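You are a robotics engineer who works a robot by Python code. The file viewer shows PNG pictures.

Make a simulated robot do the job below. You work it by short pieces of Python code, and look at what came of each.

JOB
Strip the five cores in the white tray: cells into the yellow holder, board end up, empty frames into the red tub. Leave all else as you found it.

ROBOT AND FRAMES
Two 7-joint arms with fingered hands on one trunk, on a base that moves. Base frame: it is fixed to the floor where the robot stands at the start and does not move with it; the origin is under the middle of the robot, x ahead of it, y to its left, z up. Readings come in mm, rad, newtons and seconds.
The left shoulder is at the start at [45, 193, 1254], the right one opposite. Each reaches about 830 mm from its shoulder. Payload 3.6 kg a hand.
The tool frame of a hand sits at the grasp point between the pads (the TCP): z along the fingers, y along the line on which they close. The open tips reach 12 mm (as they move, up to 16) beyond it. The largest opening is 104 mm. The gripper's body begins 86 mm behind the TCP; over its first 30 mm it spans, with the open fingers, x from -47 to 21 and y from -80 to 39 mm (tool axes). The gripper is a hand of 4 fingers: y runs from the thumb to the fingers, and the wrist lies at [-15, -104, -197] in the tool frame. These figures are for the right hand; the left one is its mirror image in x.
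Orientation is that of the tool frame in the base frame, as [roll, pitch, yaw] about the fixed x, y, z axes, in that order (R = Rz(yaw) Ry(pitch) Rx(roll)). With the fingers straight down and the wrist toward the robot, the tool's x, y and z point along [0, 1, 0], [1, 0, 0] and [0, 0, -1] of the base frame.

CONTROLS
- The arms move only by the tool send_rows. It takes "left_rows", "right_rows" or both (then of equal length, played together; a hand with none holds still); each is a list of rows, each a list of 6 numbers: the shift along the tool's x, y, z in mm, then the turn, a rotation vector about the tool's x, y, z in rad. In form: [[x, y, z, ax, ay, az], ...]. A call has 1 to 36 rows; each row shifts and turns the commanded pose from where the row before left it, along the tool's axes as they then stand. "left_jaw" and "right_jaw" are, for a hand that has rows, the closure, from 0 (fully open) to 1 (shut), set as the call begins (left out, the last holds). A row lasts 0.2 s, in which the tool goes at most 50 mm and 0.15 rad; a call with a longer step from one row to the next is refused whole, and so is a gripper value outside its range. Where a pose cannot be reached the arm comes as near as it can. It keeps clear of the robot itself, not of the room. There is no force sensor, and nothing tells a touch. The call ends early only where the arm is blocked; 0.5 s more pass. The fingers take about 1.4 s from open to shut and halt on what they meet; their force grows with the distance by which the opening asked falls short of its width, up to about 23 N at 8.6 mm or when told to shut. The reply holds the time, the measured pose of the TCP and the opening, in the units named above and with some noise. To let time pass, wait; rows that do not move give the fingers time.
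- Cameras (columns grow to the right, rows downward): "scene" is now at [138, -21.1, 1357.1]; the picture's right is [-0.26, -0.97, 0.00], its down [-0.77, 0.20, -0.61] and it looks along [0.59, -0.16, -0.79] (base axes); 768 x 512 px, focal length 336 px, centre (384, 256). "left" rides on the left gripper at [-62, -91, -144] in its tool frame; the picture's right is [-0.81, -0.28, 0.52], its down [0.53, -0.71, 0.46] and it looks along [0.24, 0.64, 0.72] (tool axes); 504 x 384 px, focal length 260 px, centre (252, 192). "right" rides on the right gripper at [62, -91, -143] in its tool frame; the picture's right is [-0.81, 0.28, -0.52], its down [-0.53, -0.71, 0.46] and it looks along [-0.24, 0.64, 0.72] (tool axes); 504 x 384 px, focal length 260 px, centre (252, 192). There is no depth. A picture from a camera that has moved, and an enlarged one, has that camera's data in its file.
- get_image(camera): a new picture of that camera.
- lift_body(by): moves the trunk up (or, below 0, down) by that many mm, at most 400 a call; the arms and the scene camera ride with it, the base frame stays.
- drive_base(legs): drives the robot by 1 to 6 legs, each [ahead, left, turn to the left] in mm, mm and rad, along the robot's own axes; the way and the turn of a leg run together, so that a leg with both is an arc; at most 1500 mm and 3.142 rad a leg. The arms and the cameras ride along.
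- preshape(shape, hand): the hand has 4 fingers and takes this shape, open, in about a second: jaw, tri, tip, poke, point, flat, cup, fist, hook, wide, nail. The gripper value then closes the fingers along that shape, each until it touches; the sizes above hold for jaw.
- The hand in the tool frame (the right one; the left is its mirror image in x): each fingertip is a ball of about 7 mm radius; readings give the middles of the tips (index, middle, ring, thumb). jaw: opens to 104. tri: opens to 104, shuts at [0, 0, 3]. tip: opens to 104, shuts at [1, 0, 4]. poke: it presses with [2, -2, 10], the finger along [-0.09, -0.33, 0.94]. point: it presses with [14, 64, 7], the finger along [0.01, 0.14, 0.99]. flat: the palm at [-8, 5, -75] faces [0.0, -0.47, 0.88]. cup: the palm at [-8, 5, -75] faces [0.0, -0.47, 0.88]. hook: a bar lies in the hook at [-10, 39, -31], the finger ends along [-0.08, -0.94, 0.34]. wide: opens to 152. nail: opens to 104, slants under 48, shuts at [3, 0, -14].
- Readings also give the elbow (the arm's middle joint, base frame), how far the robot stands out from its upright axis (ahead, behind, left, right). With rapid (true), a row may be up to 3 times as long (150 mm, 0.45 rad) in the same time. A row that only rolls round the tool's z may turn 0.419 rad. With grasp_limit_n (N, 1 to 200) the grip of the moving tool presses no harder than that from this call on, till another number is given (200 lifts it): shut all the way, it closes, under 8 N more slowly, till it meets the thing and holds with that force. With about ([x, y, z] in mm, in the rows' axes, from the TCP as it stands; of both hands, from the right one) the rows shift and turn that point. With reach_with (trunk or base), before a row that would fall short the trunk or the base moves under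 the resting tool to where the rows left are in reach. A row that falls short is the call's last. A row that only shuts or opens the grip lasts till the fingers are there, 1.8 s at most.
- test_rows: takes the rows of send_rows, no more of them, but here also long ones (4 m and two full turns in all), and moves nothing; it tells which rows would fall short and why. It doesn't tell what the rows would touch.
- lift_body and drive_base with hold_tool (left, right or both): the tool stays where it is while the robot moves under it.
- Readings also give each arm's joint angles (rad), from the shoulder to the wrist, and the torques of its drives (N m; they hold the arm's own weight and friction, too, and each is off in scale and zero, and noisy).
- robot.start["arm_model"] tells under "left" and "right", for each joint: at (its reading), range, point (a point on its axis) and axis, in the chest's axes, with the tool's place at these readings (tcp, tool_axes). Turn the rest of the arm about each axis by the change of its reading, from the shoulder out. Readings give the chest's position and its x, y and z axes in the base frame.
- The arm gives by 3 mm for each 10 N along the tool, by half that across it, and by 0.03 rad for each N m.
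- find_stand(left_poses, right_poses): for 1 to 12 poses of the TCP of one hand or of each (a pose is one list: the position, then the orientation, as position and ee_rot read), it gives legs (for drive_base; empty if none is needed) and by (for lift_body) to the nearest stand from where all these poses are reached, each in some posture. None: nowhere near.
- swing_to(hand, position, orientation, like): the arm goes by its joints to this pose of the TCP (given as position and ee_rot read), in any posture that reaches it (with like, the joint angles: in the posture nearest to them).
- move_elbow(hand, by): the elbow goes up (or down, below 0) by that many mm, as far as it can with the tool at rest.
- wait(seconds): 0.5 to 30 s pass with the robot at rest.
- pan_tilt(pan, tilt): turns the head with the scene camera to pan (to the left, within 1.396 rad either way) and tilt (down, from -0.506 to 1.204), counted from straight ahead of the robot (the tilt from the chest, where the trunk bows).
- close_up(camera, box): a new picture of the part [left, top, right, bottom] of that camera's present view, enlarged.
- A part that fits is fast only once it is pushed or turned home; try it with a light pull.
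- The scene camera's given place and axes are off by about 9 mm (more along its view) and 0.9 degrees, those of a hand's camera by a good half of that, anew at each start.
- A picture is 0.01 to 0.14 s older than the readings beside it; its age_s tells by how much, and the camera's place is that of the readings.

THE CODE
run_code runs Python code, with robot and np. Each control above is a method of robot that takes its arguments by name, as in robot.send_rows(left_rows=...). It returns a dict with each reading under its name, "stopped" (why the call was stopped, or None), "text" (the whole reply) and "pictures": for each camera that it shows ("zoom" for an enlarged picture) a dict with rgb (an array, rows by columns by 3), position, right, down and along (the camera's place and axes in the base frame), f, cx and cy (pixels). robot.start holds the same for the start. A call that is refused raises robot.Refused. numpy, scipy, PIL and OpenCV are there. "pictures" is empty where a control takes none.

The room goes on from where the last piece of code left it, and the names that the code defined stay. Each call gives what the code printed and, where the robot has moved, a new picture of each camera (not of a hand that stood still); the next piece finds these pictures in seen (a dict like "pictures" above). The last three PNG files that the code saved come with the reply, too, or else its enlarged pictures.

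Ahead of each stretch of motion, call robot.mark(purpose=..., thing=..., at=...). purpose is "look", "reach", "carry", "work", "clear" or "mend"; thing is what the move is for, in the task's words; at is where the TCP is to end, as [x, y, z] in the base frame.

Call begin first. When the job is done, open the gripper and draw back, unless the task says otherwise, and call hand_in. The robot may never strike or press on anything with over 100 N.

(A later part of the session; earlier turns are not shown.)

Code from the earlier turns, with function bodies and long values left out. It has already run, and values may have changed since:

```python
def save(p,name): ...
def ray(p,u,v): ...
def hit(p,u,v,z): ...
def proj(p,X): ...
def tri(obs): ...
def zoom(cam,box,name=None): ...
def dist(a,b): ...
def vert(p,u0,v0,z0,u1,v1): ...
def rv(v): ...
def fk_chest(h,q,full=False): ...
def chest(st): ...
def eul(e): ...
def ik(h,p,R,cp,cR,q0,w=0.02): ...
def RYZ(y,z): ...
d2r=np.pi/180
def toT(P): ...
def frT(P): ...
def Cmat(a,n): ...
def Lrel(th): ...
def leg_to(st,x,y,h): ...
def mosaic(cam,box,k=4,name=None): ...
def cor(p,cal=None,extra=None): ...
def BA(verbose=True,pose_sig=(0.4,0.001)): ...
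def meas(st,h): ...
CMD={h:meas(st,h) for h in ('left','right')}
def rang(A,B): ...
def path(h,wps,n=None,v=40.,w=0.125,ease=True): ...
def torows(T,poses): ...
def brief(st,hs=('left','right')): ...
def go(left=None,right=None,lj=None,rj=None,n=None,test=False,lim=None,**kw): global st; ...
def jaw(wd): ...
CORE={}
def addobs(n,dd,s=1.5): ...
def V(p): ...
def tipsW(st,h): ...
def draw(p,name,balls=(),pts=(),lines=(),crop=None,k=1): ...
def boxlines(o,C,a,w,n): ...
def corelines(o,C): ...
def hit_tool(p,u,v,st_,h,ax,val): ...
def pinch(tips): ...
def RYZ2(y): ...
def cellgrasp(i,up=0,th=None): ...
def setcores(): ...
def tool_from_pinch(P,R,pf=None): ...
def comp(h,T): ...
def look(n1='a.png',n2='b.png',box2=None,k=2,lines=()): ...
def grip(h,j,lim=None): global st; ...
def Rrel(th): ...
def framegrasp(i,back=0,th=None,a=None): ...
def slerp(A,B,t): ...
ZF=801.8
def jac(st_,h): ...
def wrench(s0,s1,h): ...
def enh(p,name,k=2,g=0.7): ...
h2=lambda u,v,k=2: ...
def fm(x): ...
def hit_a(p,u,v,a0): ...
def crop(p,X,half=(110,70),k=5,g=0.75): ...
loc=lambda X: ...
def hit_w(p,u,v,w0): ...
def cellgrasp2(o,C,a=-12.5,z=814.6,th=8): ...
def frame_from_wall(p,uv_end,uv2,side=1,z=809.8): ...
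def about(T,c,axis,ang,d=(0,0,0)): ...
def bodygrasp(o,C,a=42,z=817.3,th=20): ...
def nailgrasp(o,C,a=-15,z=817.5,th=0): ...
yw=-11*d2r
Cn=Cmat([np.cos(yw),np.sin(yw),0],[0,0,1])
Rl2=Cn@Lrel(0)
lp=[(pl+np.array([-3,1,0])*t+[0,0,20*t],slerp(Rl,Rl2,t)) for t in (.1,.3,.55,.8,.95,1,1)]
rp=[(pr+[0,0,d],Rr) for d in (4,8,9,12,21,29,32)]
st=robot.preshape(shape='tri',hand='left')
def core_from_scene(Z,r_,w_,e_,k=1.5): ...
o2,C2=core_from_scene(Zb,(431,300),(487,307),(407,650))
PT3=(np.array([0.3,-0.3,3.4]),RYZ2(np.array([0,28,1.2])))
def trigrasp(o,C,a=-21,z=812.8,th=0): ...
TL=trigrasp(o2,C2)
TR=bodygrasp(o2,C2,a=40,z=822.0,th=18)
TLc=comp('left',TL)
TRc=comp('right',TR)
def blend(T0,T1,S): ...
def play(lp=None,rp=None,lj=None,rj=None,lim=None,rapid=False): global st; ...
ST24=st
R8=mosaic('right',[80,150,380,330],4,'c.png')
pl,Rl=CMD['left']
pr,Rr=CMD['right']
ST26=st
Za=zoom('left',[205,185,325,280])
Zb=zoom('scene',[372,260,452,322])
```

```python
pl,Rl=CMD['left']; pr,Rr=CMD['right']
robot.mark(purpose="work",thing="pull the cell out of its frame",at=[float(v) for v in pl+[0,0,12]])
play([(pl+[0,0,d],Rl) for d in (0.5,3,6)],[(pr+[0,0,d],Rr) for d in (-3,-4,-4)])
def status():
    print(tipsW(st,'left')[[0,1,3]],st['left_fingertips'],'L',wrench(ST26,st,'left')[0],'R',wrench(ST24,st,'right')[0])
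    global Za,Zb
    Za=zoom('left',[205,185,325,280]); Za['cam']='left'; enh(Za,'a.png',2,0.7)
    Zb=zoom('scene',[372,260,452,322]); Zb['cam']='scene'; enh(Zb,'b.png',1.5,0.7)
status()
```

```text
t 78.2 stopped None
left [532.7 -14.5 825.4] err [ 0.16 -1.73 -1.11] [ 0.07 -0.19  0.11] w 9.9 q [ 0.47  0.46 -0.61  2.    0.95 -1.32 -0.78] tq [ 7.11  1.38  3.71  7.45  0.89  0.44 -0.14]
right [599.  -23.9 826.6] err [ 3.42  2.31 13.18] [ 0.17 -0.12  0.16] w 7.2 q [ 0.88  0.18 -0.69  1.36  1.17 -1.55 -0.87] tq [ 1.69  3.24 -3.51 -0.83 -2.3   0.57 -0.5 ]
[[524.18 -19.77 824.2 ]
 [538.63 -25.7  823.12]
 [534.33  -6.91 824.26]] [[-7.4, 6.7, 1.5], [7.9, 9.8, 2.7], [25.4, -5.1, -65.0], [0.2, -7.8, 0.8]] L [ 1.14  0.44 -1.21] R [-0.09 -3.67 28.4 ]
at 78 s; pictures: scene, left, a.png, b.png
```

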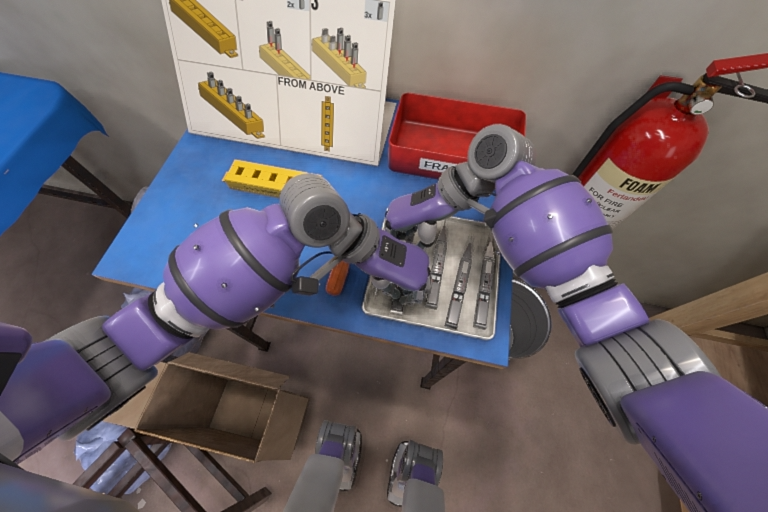

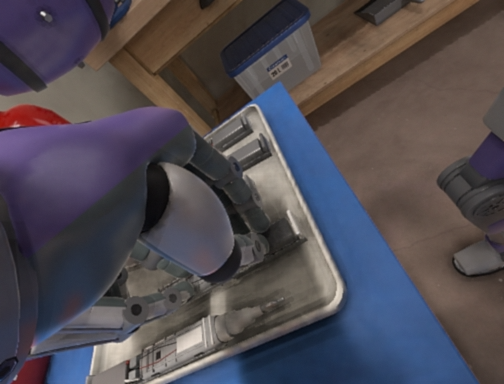

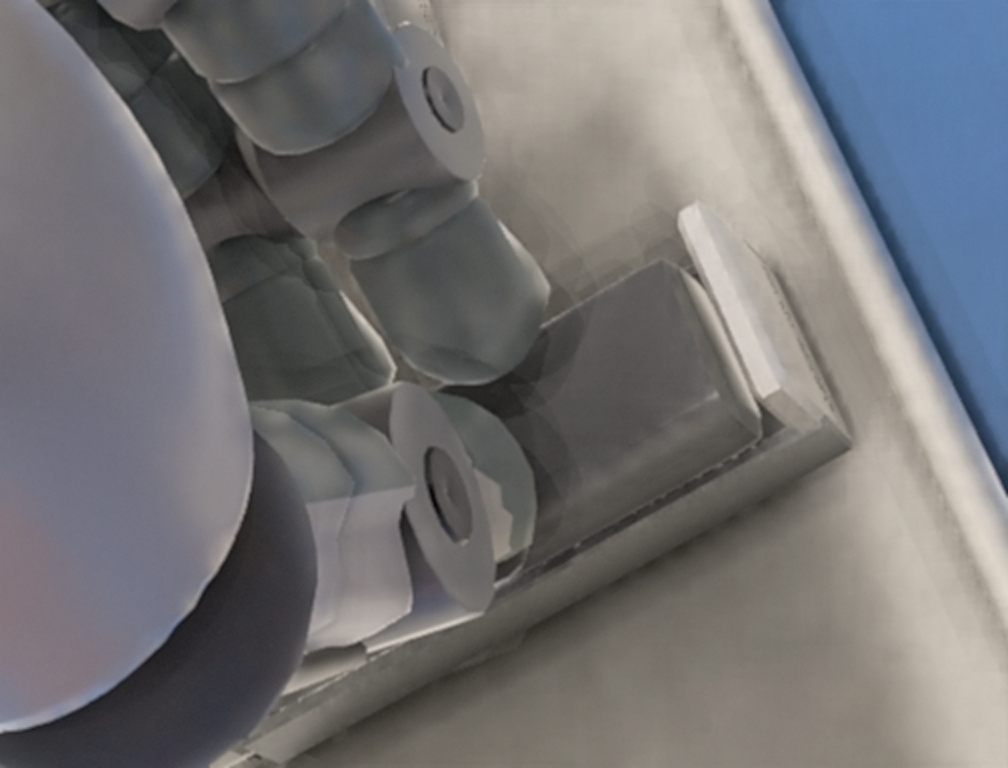

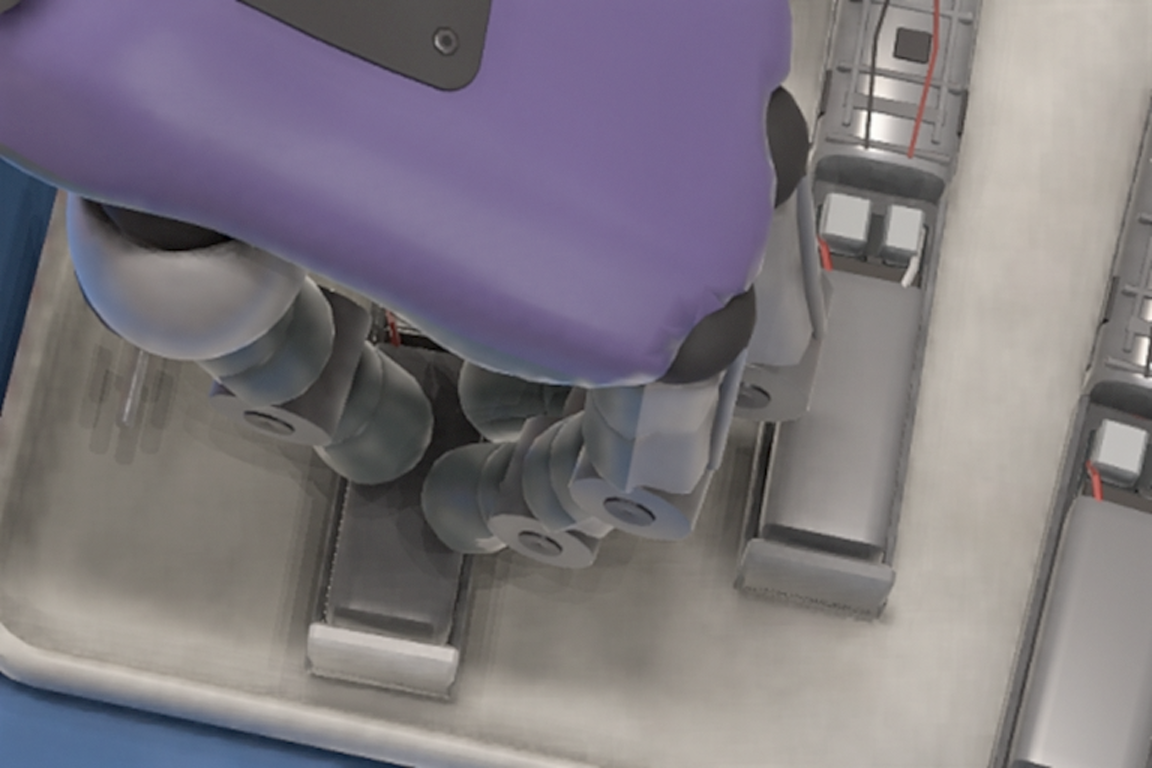

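```python
pl,Rl=CMD['left']; pr,Rr=CMD['right']
robot.mark(purpose="mend",thing="lever the cell loose at its overhanging end",at=[555.,-18.,824.])
play([(pl+[0,0,d],Rl) for d in (2,6,10,13,14)],[(pr+[0,0,d]+C2[:,0]*a_,Rr) for d,a_ in ((7,0),(15,0),(24,8),(31,24),(34,32))],lj=jaw(10))
st=robot.preshape(shape='tip',hand='left')
Zb=zoom('scene',[372,260,452,322]); Zb['cam']='scene'; enh(Zb,'b.png',1.5,0.8)
Za=zoom('left',[215,185,345,300]); Za['cam']='left'; enh(Za,'a.png',2,0.8)
R8=mosaic('right',[40,150,380,330],3,'c.png')
```

```text
t 80.4 stopped None
left [532.4 -15.9 839.4] err [-0.14 -3.13 -1.11] [ 0.07 -0.19 -0.01] w 9.3 q [ 0.48  0.46 -0.6   2.04  0.96 -1.35 -0.74] tq [ 7.71  2.48  4.32  5.83  0.59  0.41 -0.16]
right [627.  -31.3 846.8] err [-0.02  0.86 -0.62] [-0.17  0.18 -0.  ] w 6.8 q [ 0.97  0.15 -0.67  1.26  1.19 -1.59 -0.89] tq [11.06 -2.36  4.16  4.51  0.72  0.15  0.01]
at 81 s; pictures: scene, right, left, b.png, a.png, c.png
```

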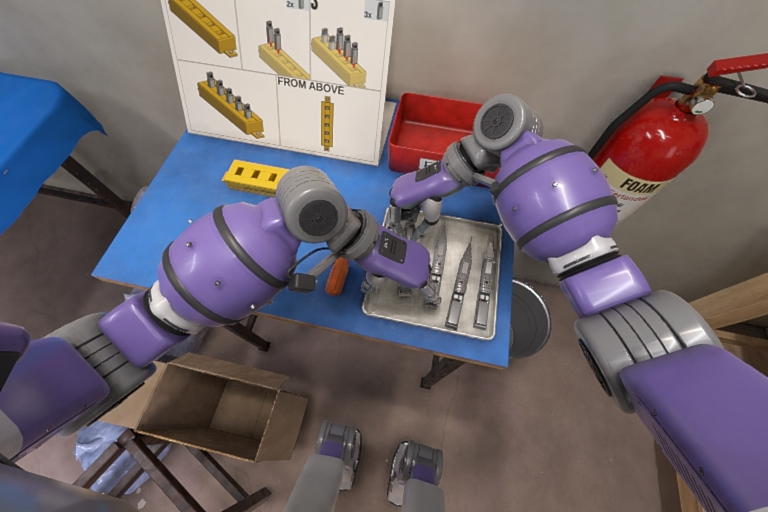

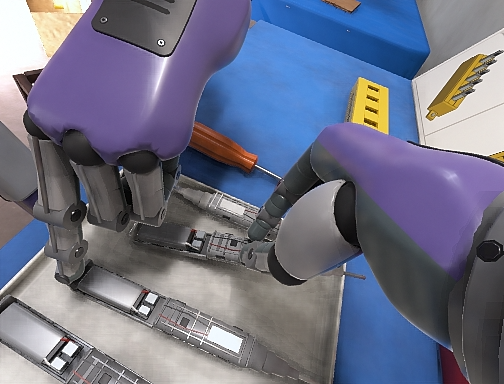

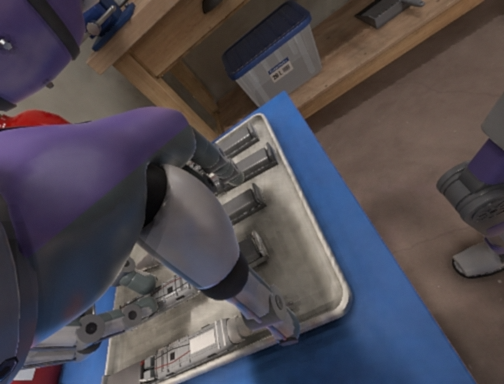

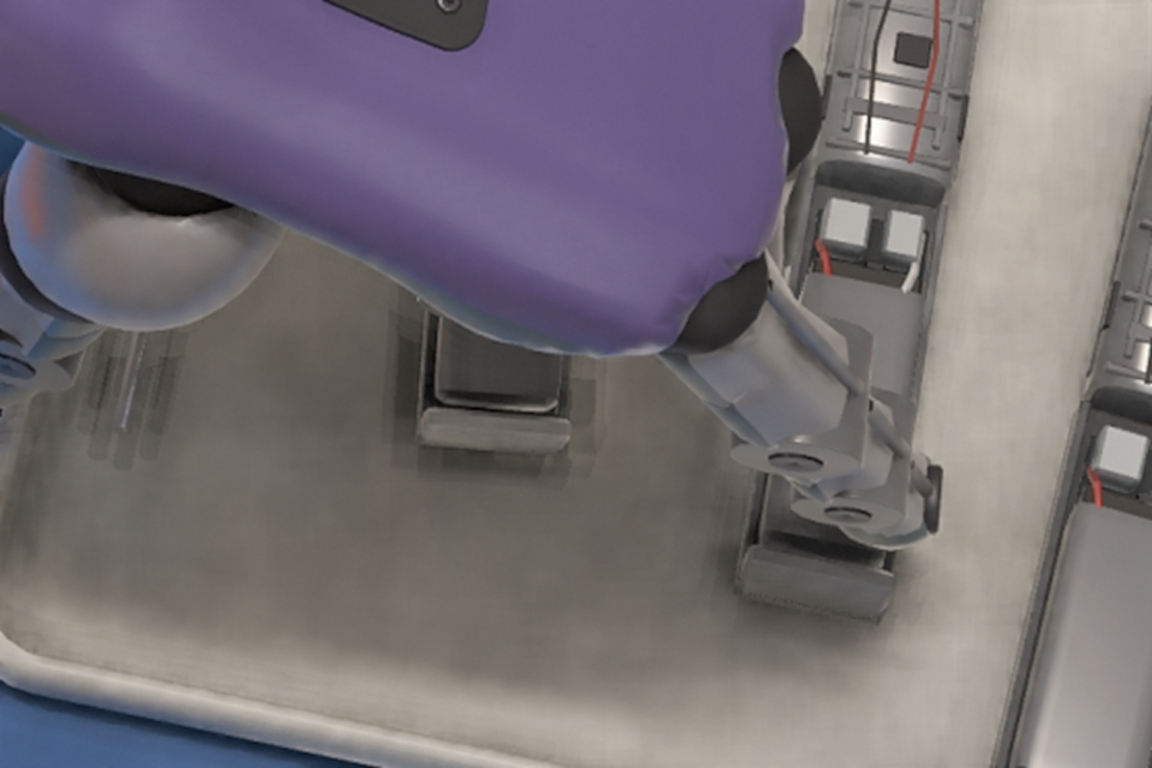

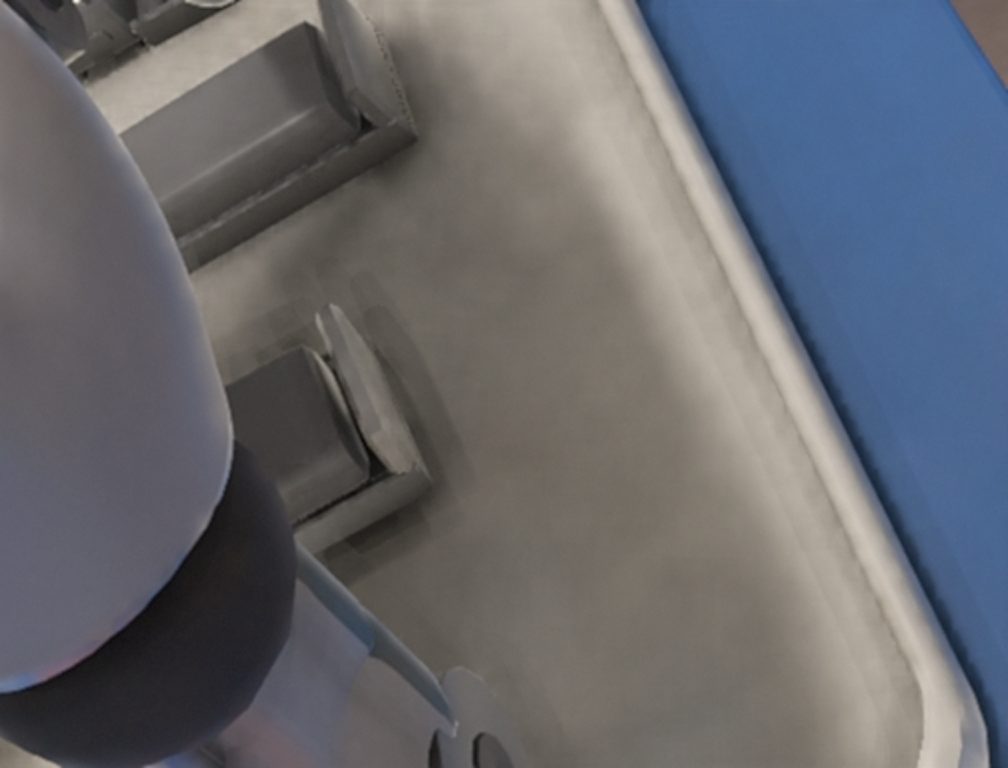

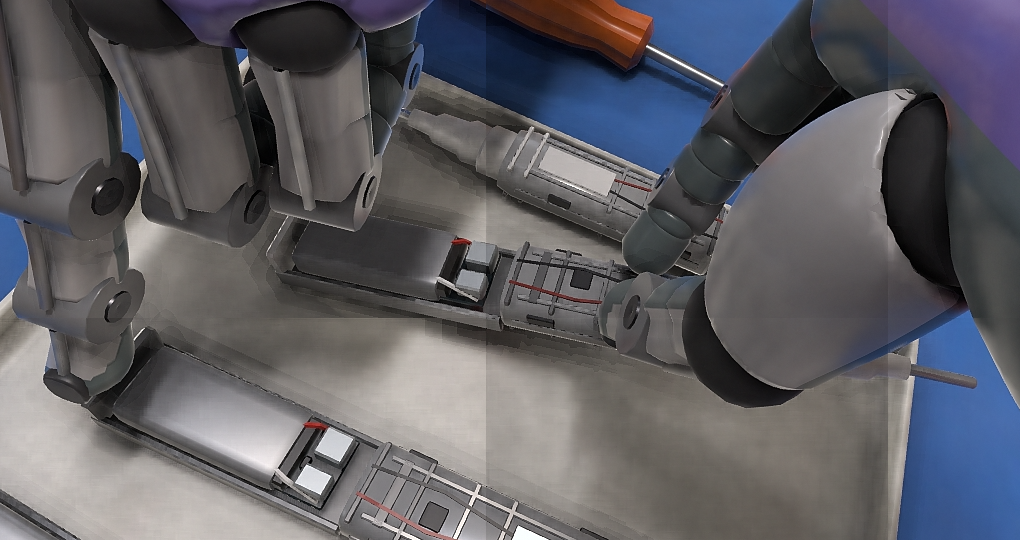

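```python
pr,Rr=CMD['right']
robot.mark(purpose="mend",thing="set the second core back in the tray",at=[604.,-27.,829.])
play(None,[(pr+[0,0,d]+C2[:,0]*a_,Rr) for d,a_ in ((0,-6),(-2,-16),(-7,-23),(-14,-25),(-18.5,-25),(-20,-25))])
print(wrench(ST24,st,'right')[0],st['right_fingertips'])
R9=mosaic('right',[200,190,300,290],6,'a.png')
pr,Rr=CMD['right']
play(None,[(pr+[0,0,d]+C2[:,0]*a_,Rr) for d,a_ in ((1,0),(2,0),(3,0),(8,3),(15,14),(19,26),(20,30))],rj=jaw(28))
Zb=zoom('scene',[372,250,452,312]); Zb['cam']='scene'; enh(Zb,'b.png',1.5,0.8)
R8=mosaic('right',[40,150,380,330],3,'c.png')
```

```text
t 83.0 stopped None
right [603.3 -26.2 828.9] err [0.84 1.32 1.48] [-0.17  0.18 -0.  ] w 6.9 q [ 0.89  0.18 -0.69  1.34  1.17 -1.56 -0.87] tq [ 9.25 -2.43  2.85  4.02  0.33  0.41 -0.05]
[-0.49 -1.42  4.09] [[1.6, 9.1, 3.2], [-7.9, -3.3, -54.8], [-25.2, -4.9, -61.8], [-0.1, -9.2, 2.6]]
t 84.7 stopped None
right [632.6 -32.2 846.9] err [ 0.66  0.89 -0.52] [-0.05  0.22 -0.04] w 26.9 q [ 0.99  0.14 -0.67  1.23  1.19 -1.59 -0.9 ] tq [10.88 -2.49  4.13  4.75  0.69  0.12 -0.01]
at 85 s; pictures: scene, right, a.png, b.png, c.png
```

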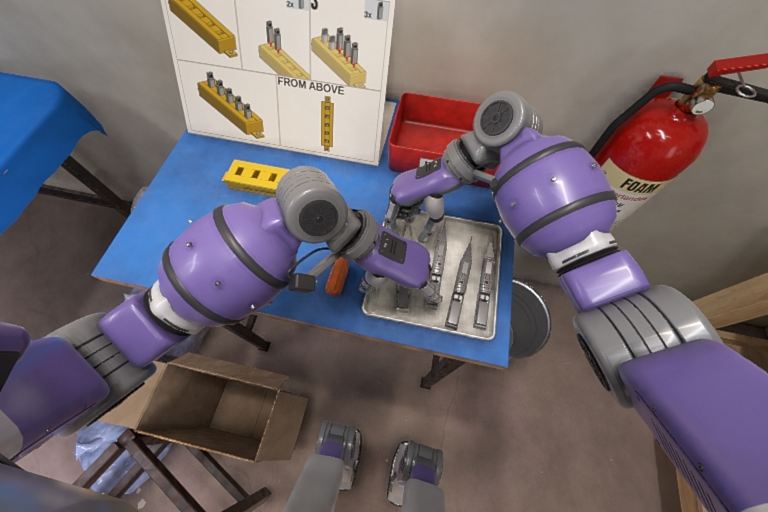

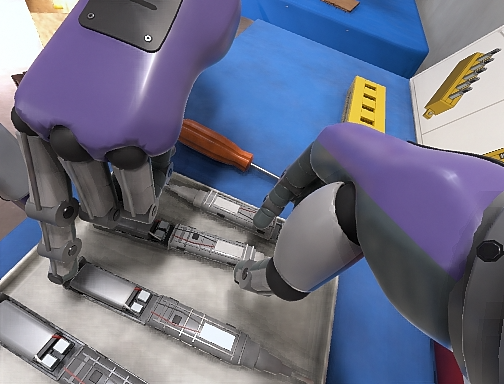

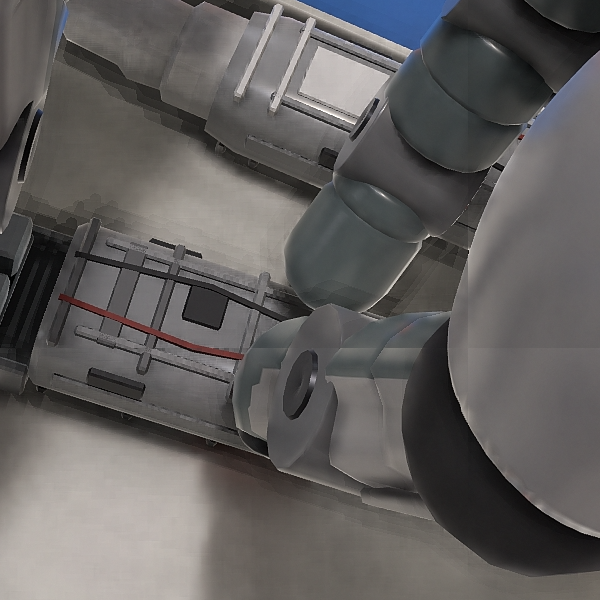

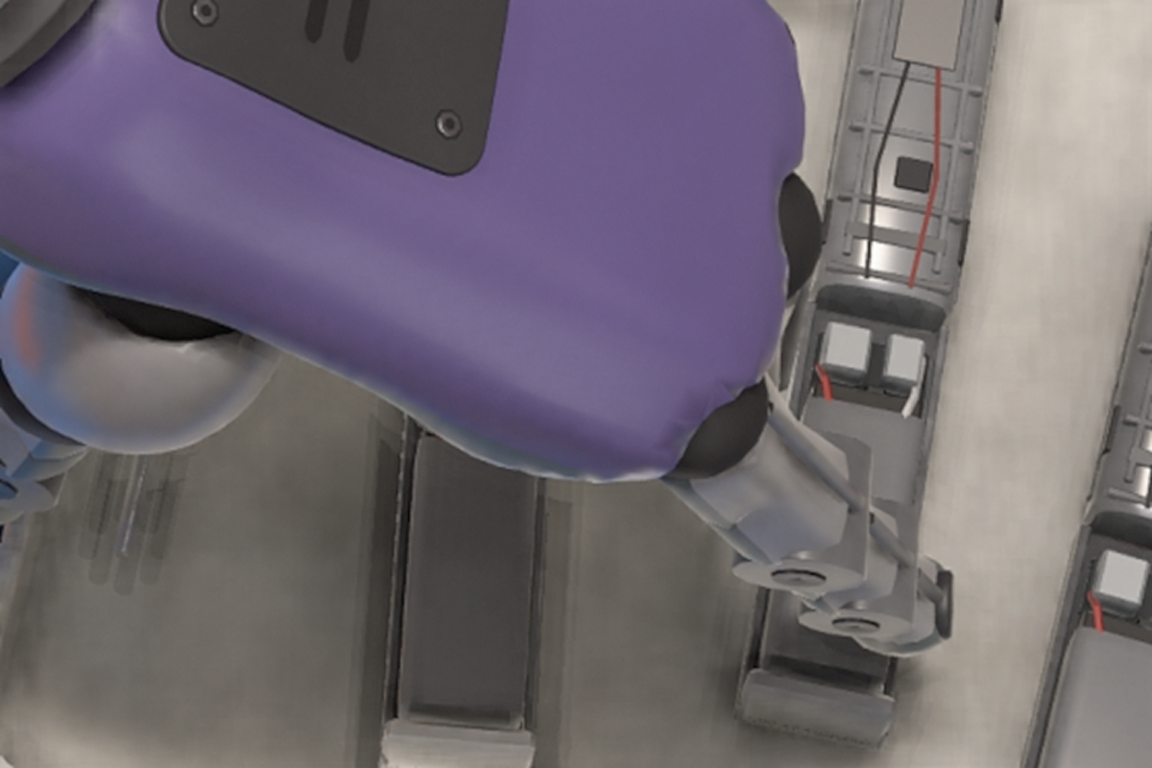

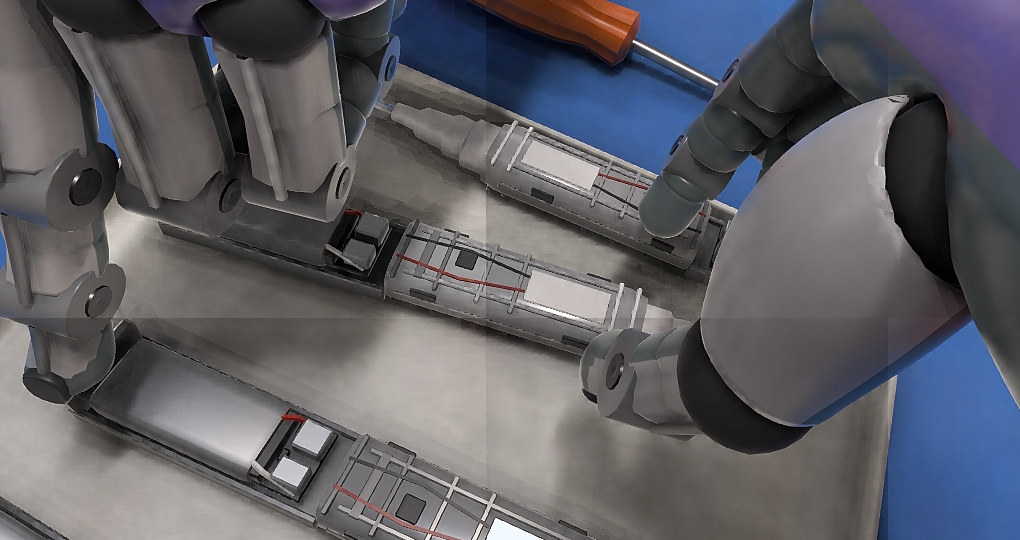

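```python
m=(hit(V(R8),373,227,815.5)+hit(V(R8),361,253,815.5))/2; lab=hit(V(R8),567,298,818.5); e=hit(V(Zb),*h2(458,733,1.5),817)
print(m,lab,e,np.linalg.norm((lab-m)[:2]),np.linalg.norm((e-m)[:2]))
C2=Cmat(np.r_[(lab-e)[:2],0],[0,0,1]); o2=np.r_[((m+e+C2[:,0]*49.5)/2)[:2],ZF]; CORE[2]=(o2,C2); print(o2,np.degrees(np.arctan2(C2[1,0],C2[0,0])))
PTs=(np.array([-0.4,0.3,3.4]),RYZ2(np.array([0,15,1.2])))
TL=tool_from_pinch(np.r_[(o2+C2[:,0]*-0.5)[:2],818.0],C2@Lrel(5),PTs); print(TL[0])
robot.mark(purpose="work",thing="lever the cell loose at its overhanging end",at=[float(v) for v in TL[0]])
ST30=st
TLc=(TL[0]+[-1,1.2,0.8],TL[1])
play(blend(CMD['left'],TLc,((.1,0),(.3,0),(.55,0),(.8,0),(.95,0.05),(1,.2),(1,.45),(1,.7),(1,.88),(1,1))),None,lj=1.0)
def status():
    print(tipsW(st,'left')[[0,3]],st['left_fingertips'],'L',wrench(ST30,st,'left')[0])
    global Za,Zb,R8
    Za=zoom('left',[215,185,355,290]); Za['cam']='left'; enh(Za,'a.png',2,0.7)
    Zb=zoom('scene',[372,255,452,317]); Zb['cam']='scene'; enh(Zb,'b.png',1.5,0.7)
    R8=zoom('right',[85,185,215,285]); R8['cam']='right'; enh(R8,'c.png',2,0.7)
status()
```

```text
[562.66 -21.28 815.5 ] [616.46 -27.65 818.5 ] [512.29 -16.31 817.  ] 54.16857247093547 50.62029458266966
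[562.08 -21.47 801.8 ] -6.211576795202416
[562.33 -20.93 821.32]
t 87.3 stopped None
left [561.4 -21.2 820.9] err [ 0.07 -1.47 -1.22] [-0.12 -0.18  0.2 ] w 28.4 q [ 0.53  0.42 -0.57  1.86  1.03 -1.3  -0.77] tq [ 8.87  1.66  4.53  6.47  0.6   0.38 -0.14]
[[559.54 -40.77 818.47]
 [563.99   1.08 815.41]] [[0.4, 19.4, 4.0], [9.7, -3.6, -47.0], [24.4, -7.1, -55.2], [0.7, -22.8, 3.6]] L [-0.04 -1.17 -2.02]
at 88 s; pictures: scene, left, a.png, b.png, c.png
```

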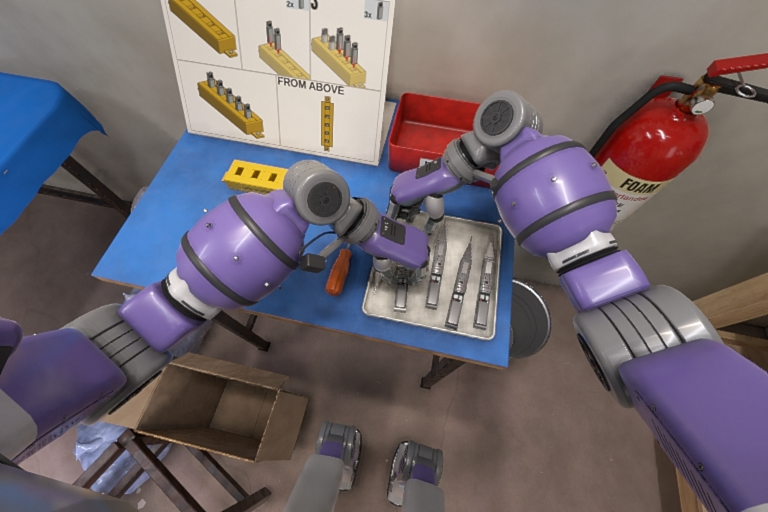

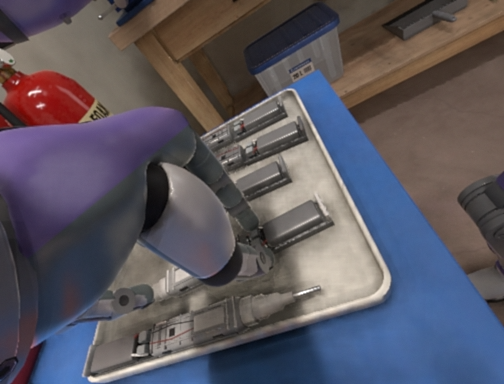

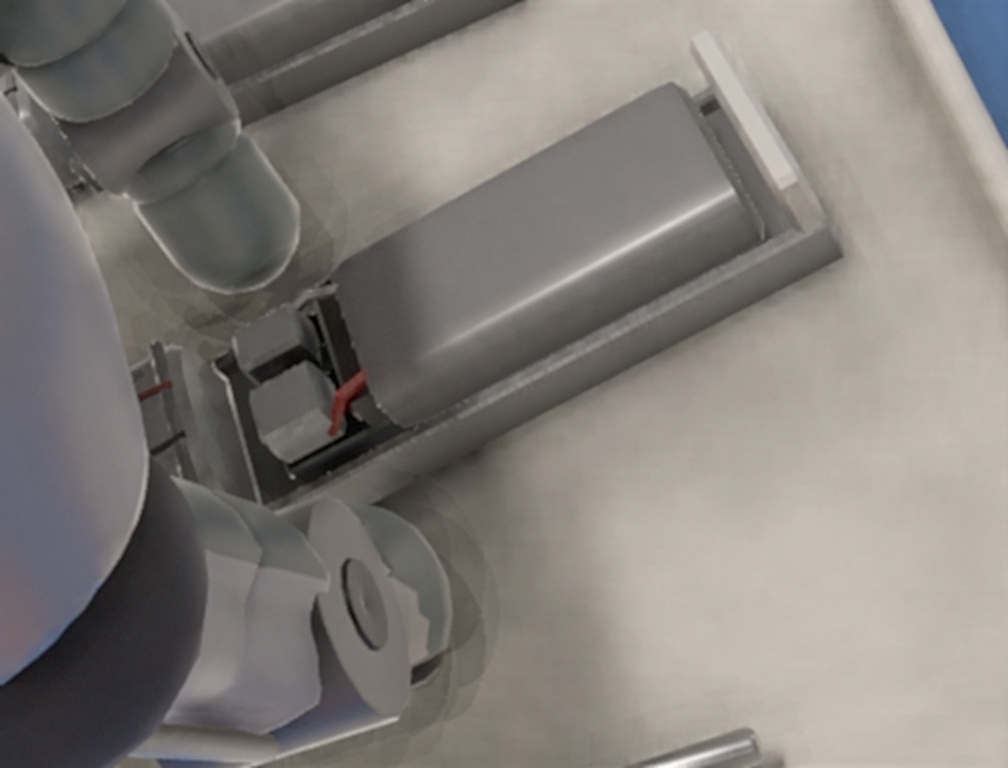

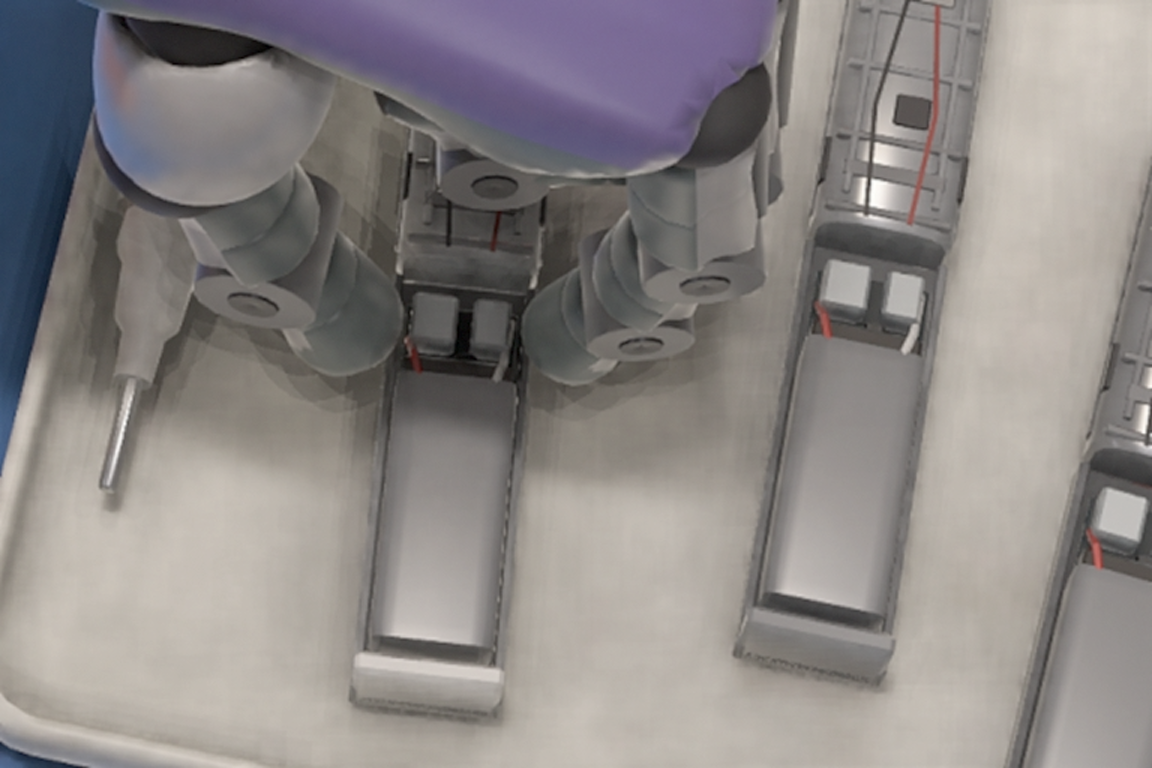

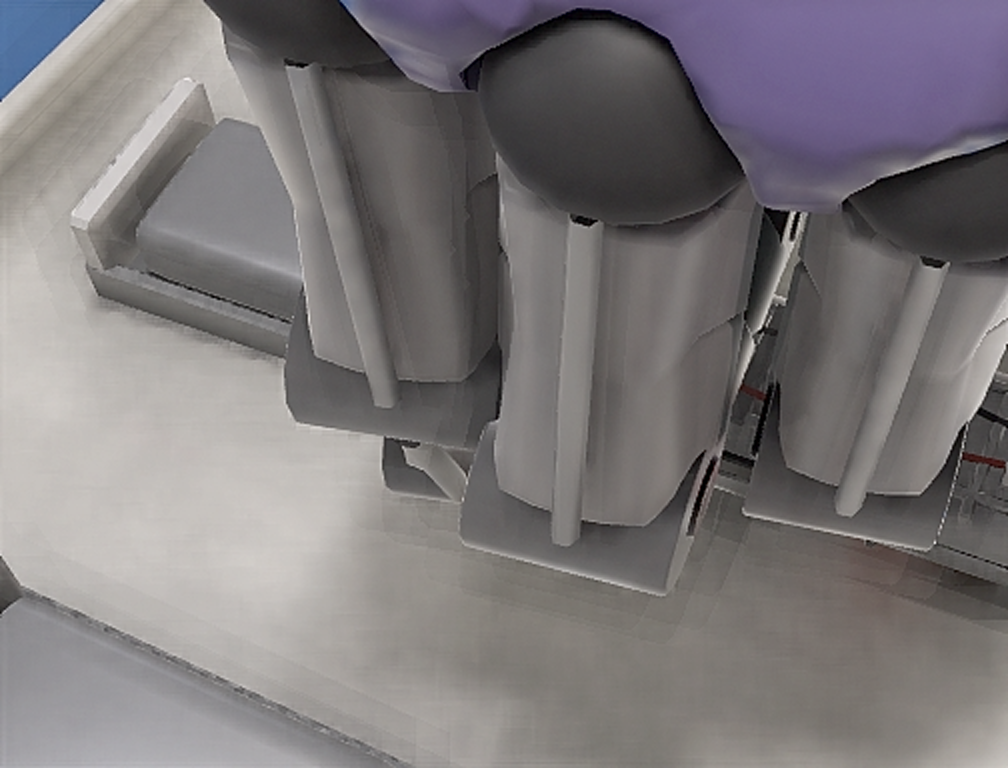

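```python
st=robot.wait(seconds=0.5); brief(st,['left']); status()
```

```text
t 88.5 stopped None
left [561.5 -21.1 820.9] err [ 0.17 -1.37 -1.22] [-0.12 -0.18  0.2 ] w 11.5 q [ 0.53  0.42 -0.57  1.86  1.03 -1.3  -0.77] tq [ 8.76  1.56  4.2   6.35  0.66  0.42 -0.15]
[[560.06 -32.21 817.71]
 [562.57  -7.44 816.58]] [[0.0, 10.9, 4.1], [8.3, -3.6, -50.8], [25.0, -6.6, -59.2], [0.0, -14.0, 3.2]] L [ 0.17 -0.44 -1.32]
at 88 s; pictures: scene, a.png, b.png, c.png
```

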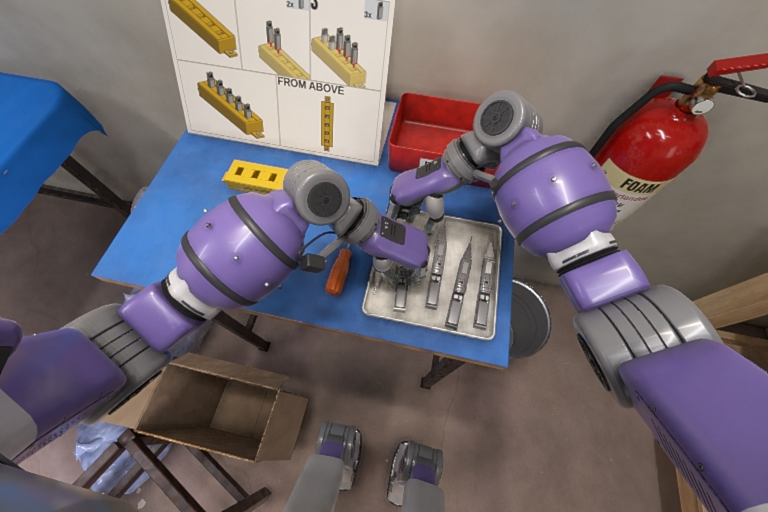

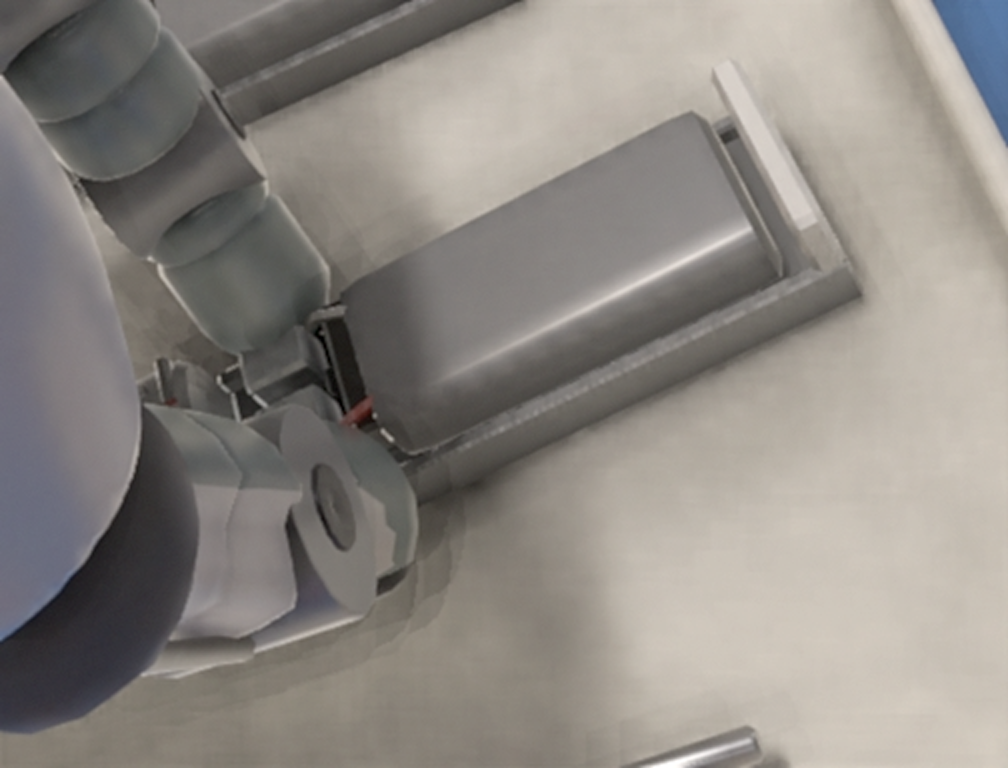

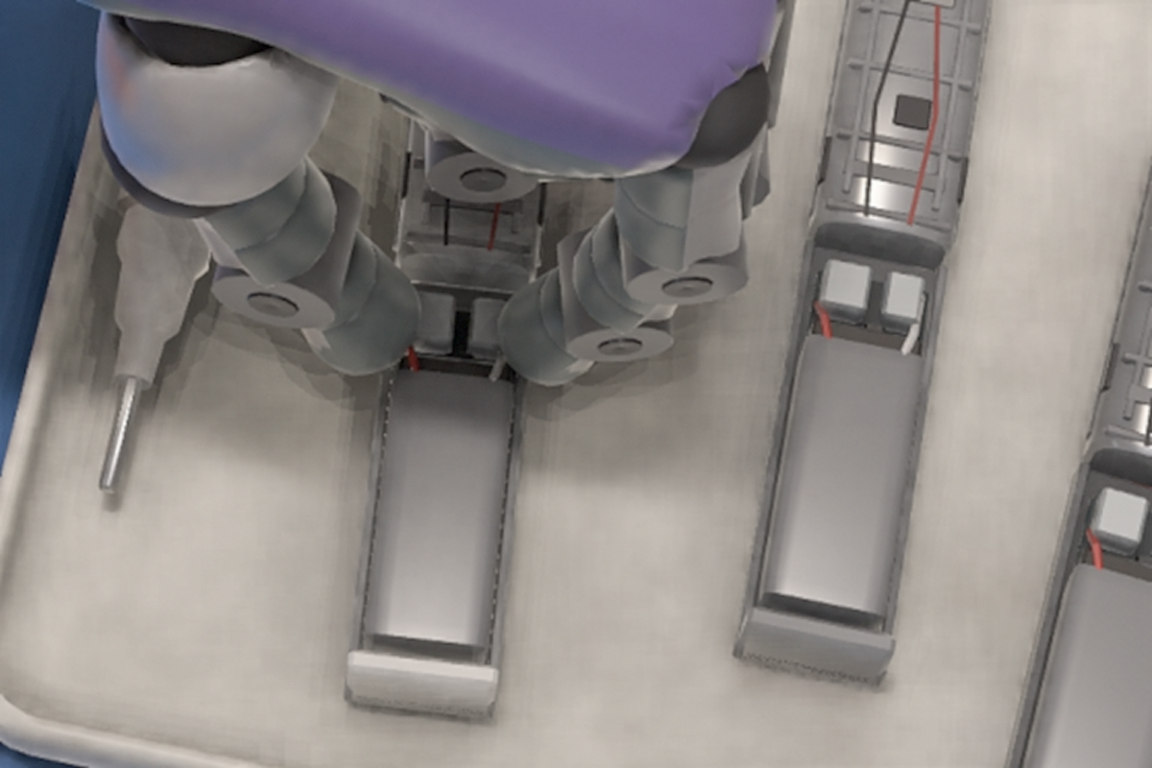

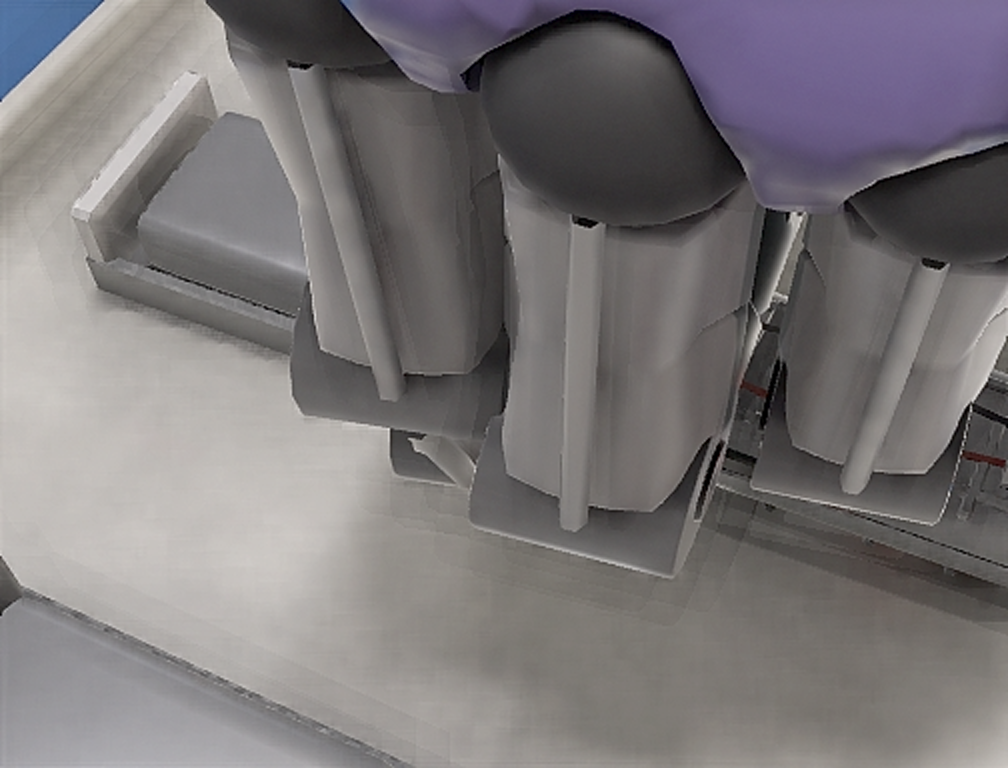

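```python
sc=robot.get_image(camera='scene')['pictures']['scene']; sc['cam']='scene'
enh(sc,'a.png',2,0.8)
l=robot.get_image(camera='left')['pictures']['left']; l['cam']='left'; enh(l,'b.png',2.5,0.8)
r=robot.get_image(camera='right')['pictures']['right']; r['cam']='right'; enh(r,'c.png',2.5,0.8)
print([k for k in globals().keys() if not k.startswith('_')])
```

```text
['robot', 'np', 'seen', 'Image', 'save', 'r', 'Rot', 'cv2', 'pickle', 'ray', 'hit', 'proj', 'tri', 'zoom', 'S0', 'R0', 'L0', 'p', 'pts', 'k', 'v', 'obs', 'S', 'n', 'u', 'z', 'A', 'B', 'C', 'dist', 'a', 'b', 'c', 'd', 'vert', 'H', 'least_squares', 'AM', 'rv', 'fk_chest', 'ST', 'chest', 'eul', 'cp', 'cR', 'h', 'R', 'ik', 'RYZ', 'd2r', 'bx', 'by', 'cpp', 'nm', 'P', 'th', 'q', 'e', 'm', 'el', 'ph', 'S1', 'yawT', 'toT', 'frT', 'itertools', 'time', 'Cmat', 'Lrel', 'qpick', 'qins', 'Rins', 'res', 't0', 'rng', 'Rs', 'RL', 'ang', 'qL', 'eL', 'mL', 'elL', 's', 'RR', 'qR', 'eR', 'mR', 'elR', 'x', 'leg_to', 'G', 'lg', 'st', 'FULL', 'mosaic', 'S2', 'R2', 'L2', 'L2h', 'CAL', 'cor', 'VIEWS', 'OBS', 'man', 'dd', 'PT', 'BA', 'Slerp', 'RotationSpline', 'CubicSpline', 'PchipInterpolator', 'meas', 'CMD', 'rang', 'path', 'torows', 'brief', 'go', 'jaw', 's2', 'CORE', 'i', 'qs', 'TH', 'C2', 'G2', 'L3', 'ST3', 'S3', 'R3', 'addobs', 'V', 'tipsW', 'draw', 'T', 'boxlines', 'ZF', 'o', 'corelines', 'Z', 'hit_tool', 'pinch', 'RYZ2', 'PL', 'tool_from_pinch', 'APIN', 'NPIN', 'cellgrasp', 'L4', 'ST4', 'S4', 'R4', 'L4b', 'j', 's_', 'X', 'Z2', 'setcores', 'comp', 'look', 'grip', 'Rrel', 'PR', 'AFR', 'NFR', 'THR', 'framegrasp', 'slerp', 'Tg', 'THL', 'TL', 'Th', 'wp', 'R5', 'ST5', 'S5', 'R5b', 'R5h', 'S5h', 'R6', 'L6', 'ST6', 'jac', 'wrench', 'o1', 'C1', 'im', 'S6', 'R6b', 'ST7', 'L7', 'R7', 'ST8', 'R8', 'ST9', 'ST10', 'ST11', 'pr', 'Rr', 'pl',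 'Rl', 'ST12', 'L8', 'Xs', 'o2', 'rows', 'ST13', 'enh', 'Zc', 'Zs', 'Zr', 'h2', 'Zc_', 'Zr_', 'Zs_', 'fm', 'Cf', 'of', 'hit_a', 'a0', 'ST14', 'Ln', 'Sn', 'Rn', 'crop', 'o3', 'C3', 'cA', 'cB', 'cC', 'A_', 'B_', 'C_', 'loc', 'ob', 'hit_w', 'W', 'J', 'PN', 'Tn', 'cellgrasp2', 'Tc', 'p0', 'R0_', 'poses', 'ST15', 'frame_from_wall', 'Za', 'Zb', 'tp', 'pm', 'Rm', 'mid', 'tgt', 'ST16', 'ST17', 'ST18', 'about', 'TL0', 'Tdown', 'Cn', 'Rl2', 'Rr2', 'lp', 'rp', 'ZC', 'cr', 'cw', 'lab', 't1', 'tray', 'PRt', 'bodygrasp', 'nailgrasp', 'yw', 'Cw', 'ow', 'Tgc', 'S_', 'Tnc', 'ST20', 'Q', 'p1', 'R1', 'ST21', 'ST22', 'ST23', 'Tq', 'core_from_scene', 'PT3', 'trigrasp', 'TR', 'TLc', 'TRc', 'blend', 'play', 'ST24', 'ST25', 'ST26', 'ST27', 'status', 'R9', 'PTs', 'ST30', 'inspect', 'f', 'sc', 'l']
at 88 s; pictures: a.png, b.png, c.png
```

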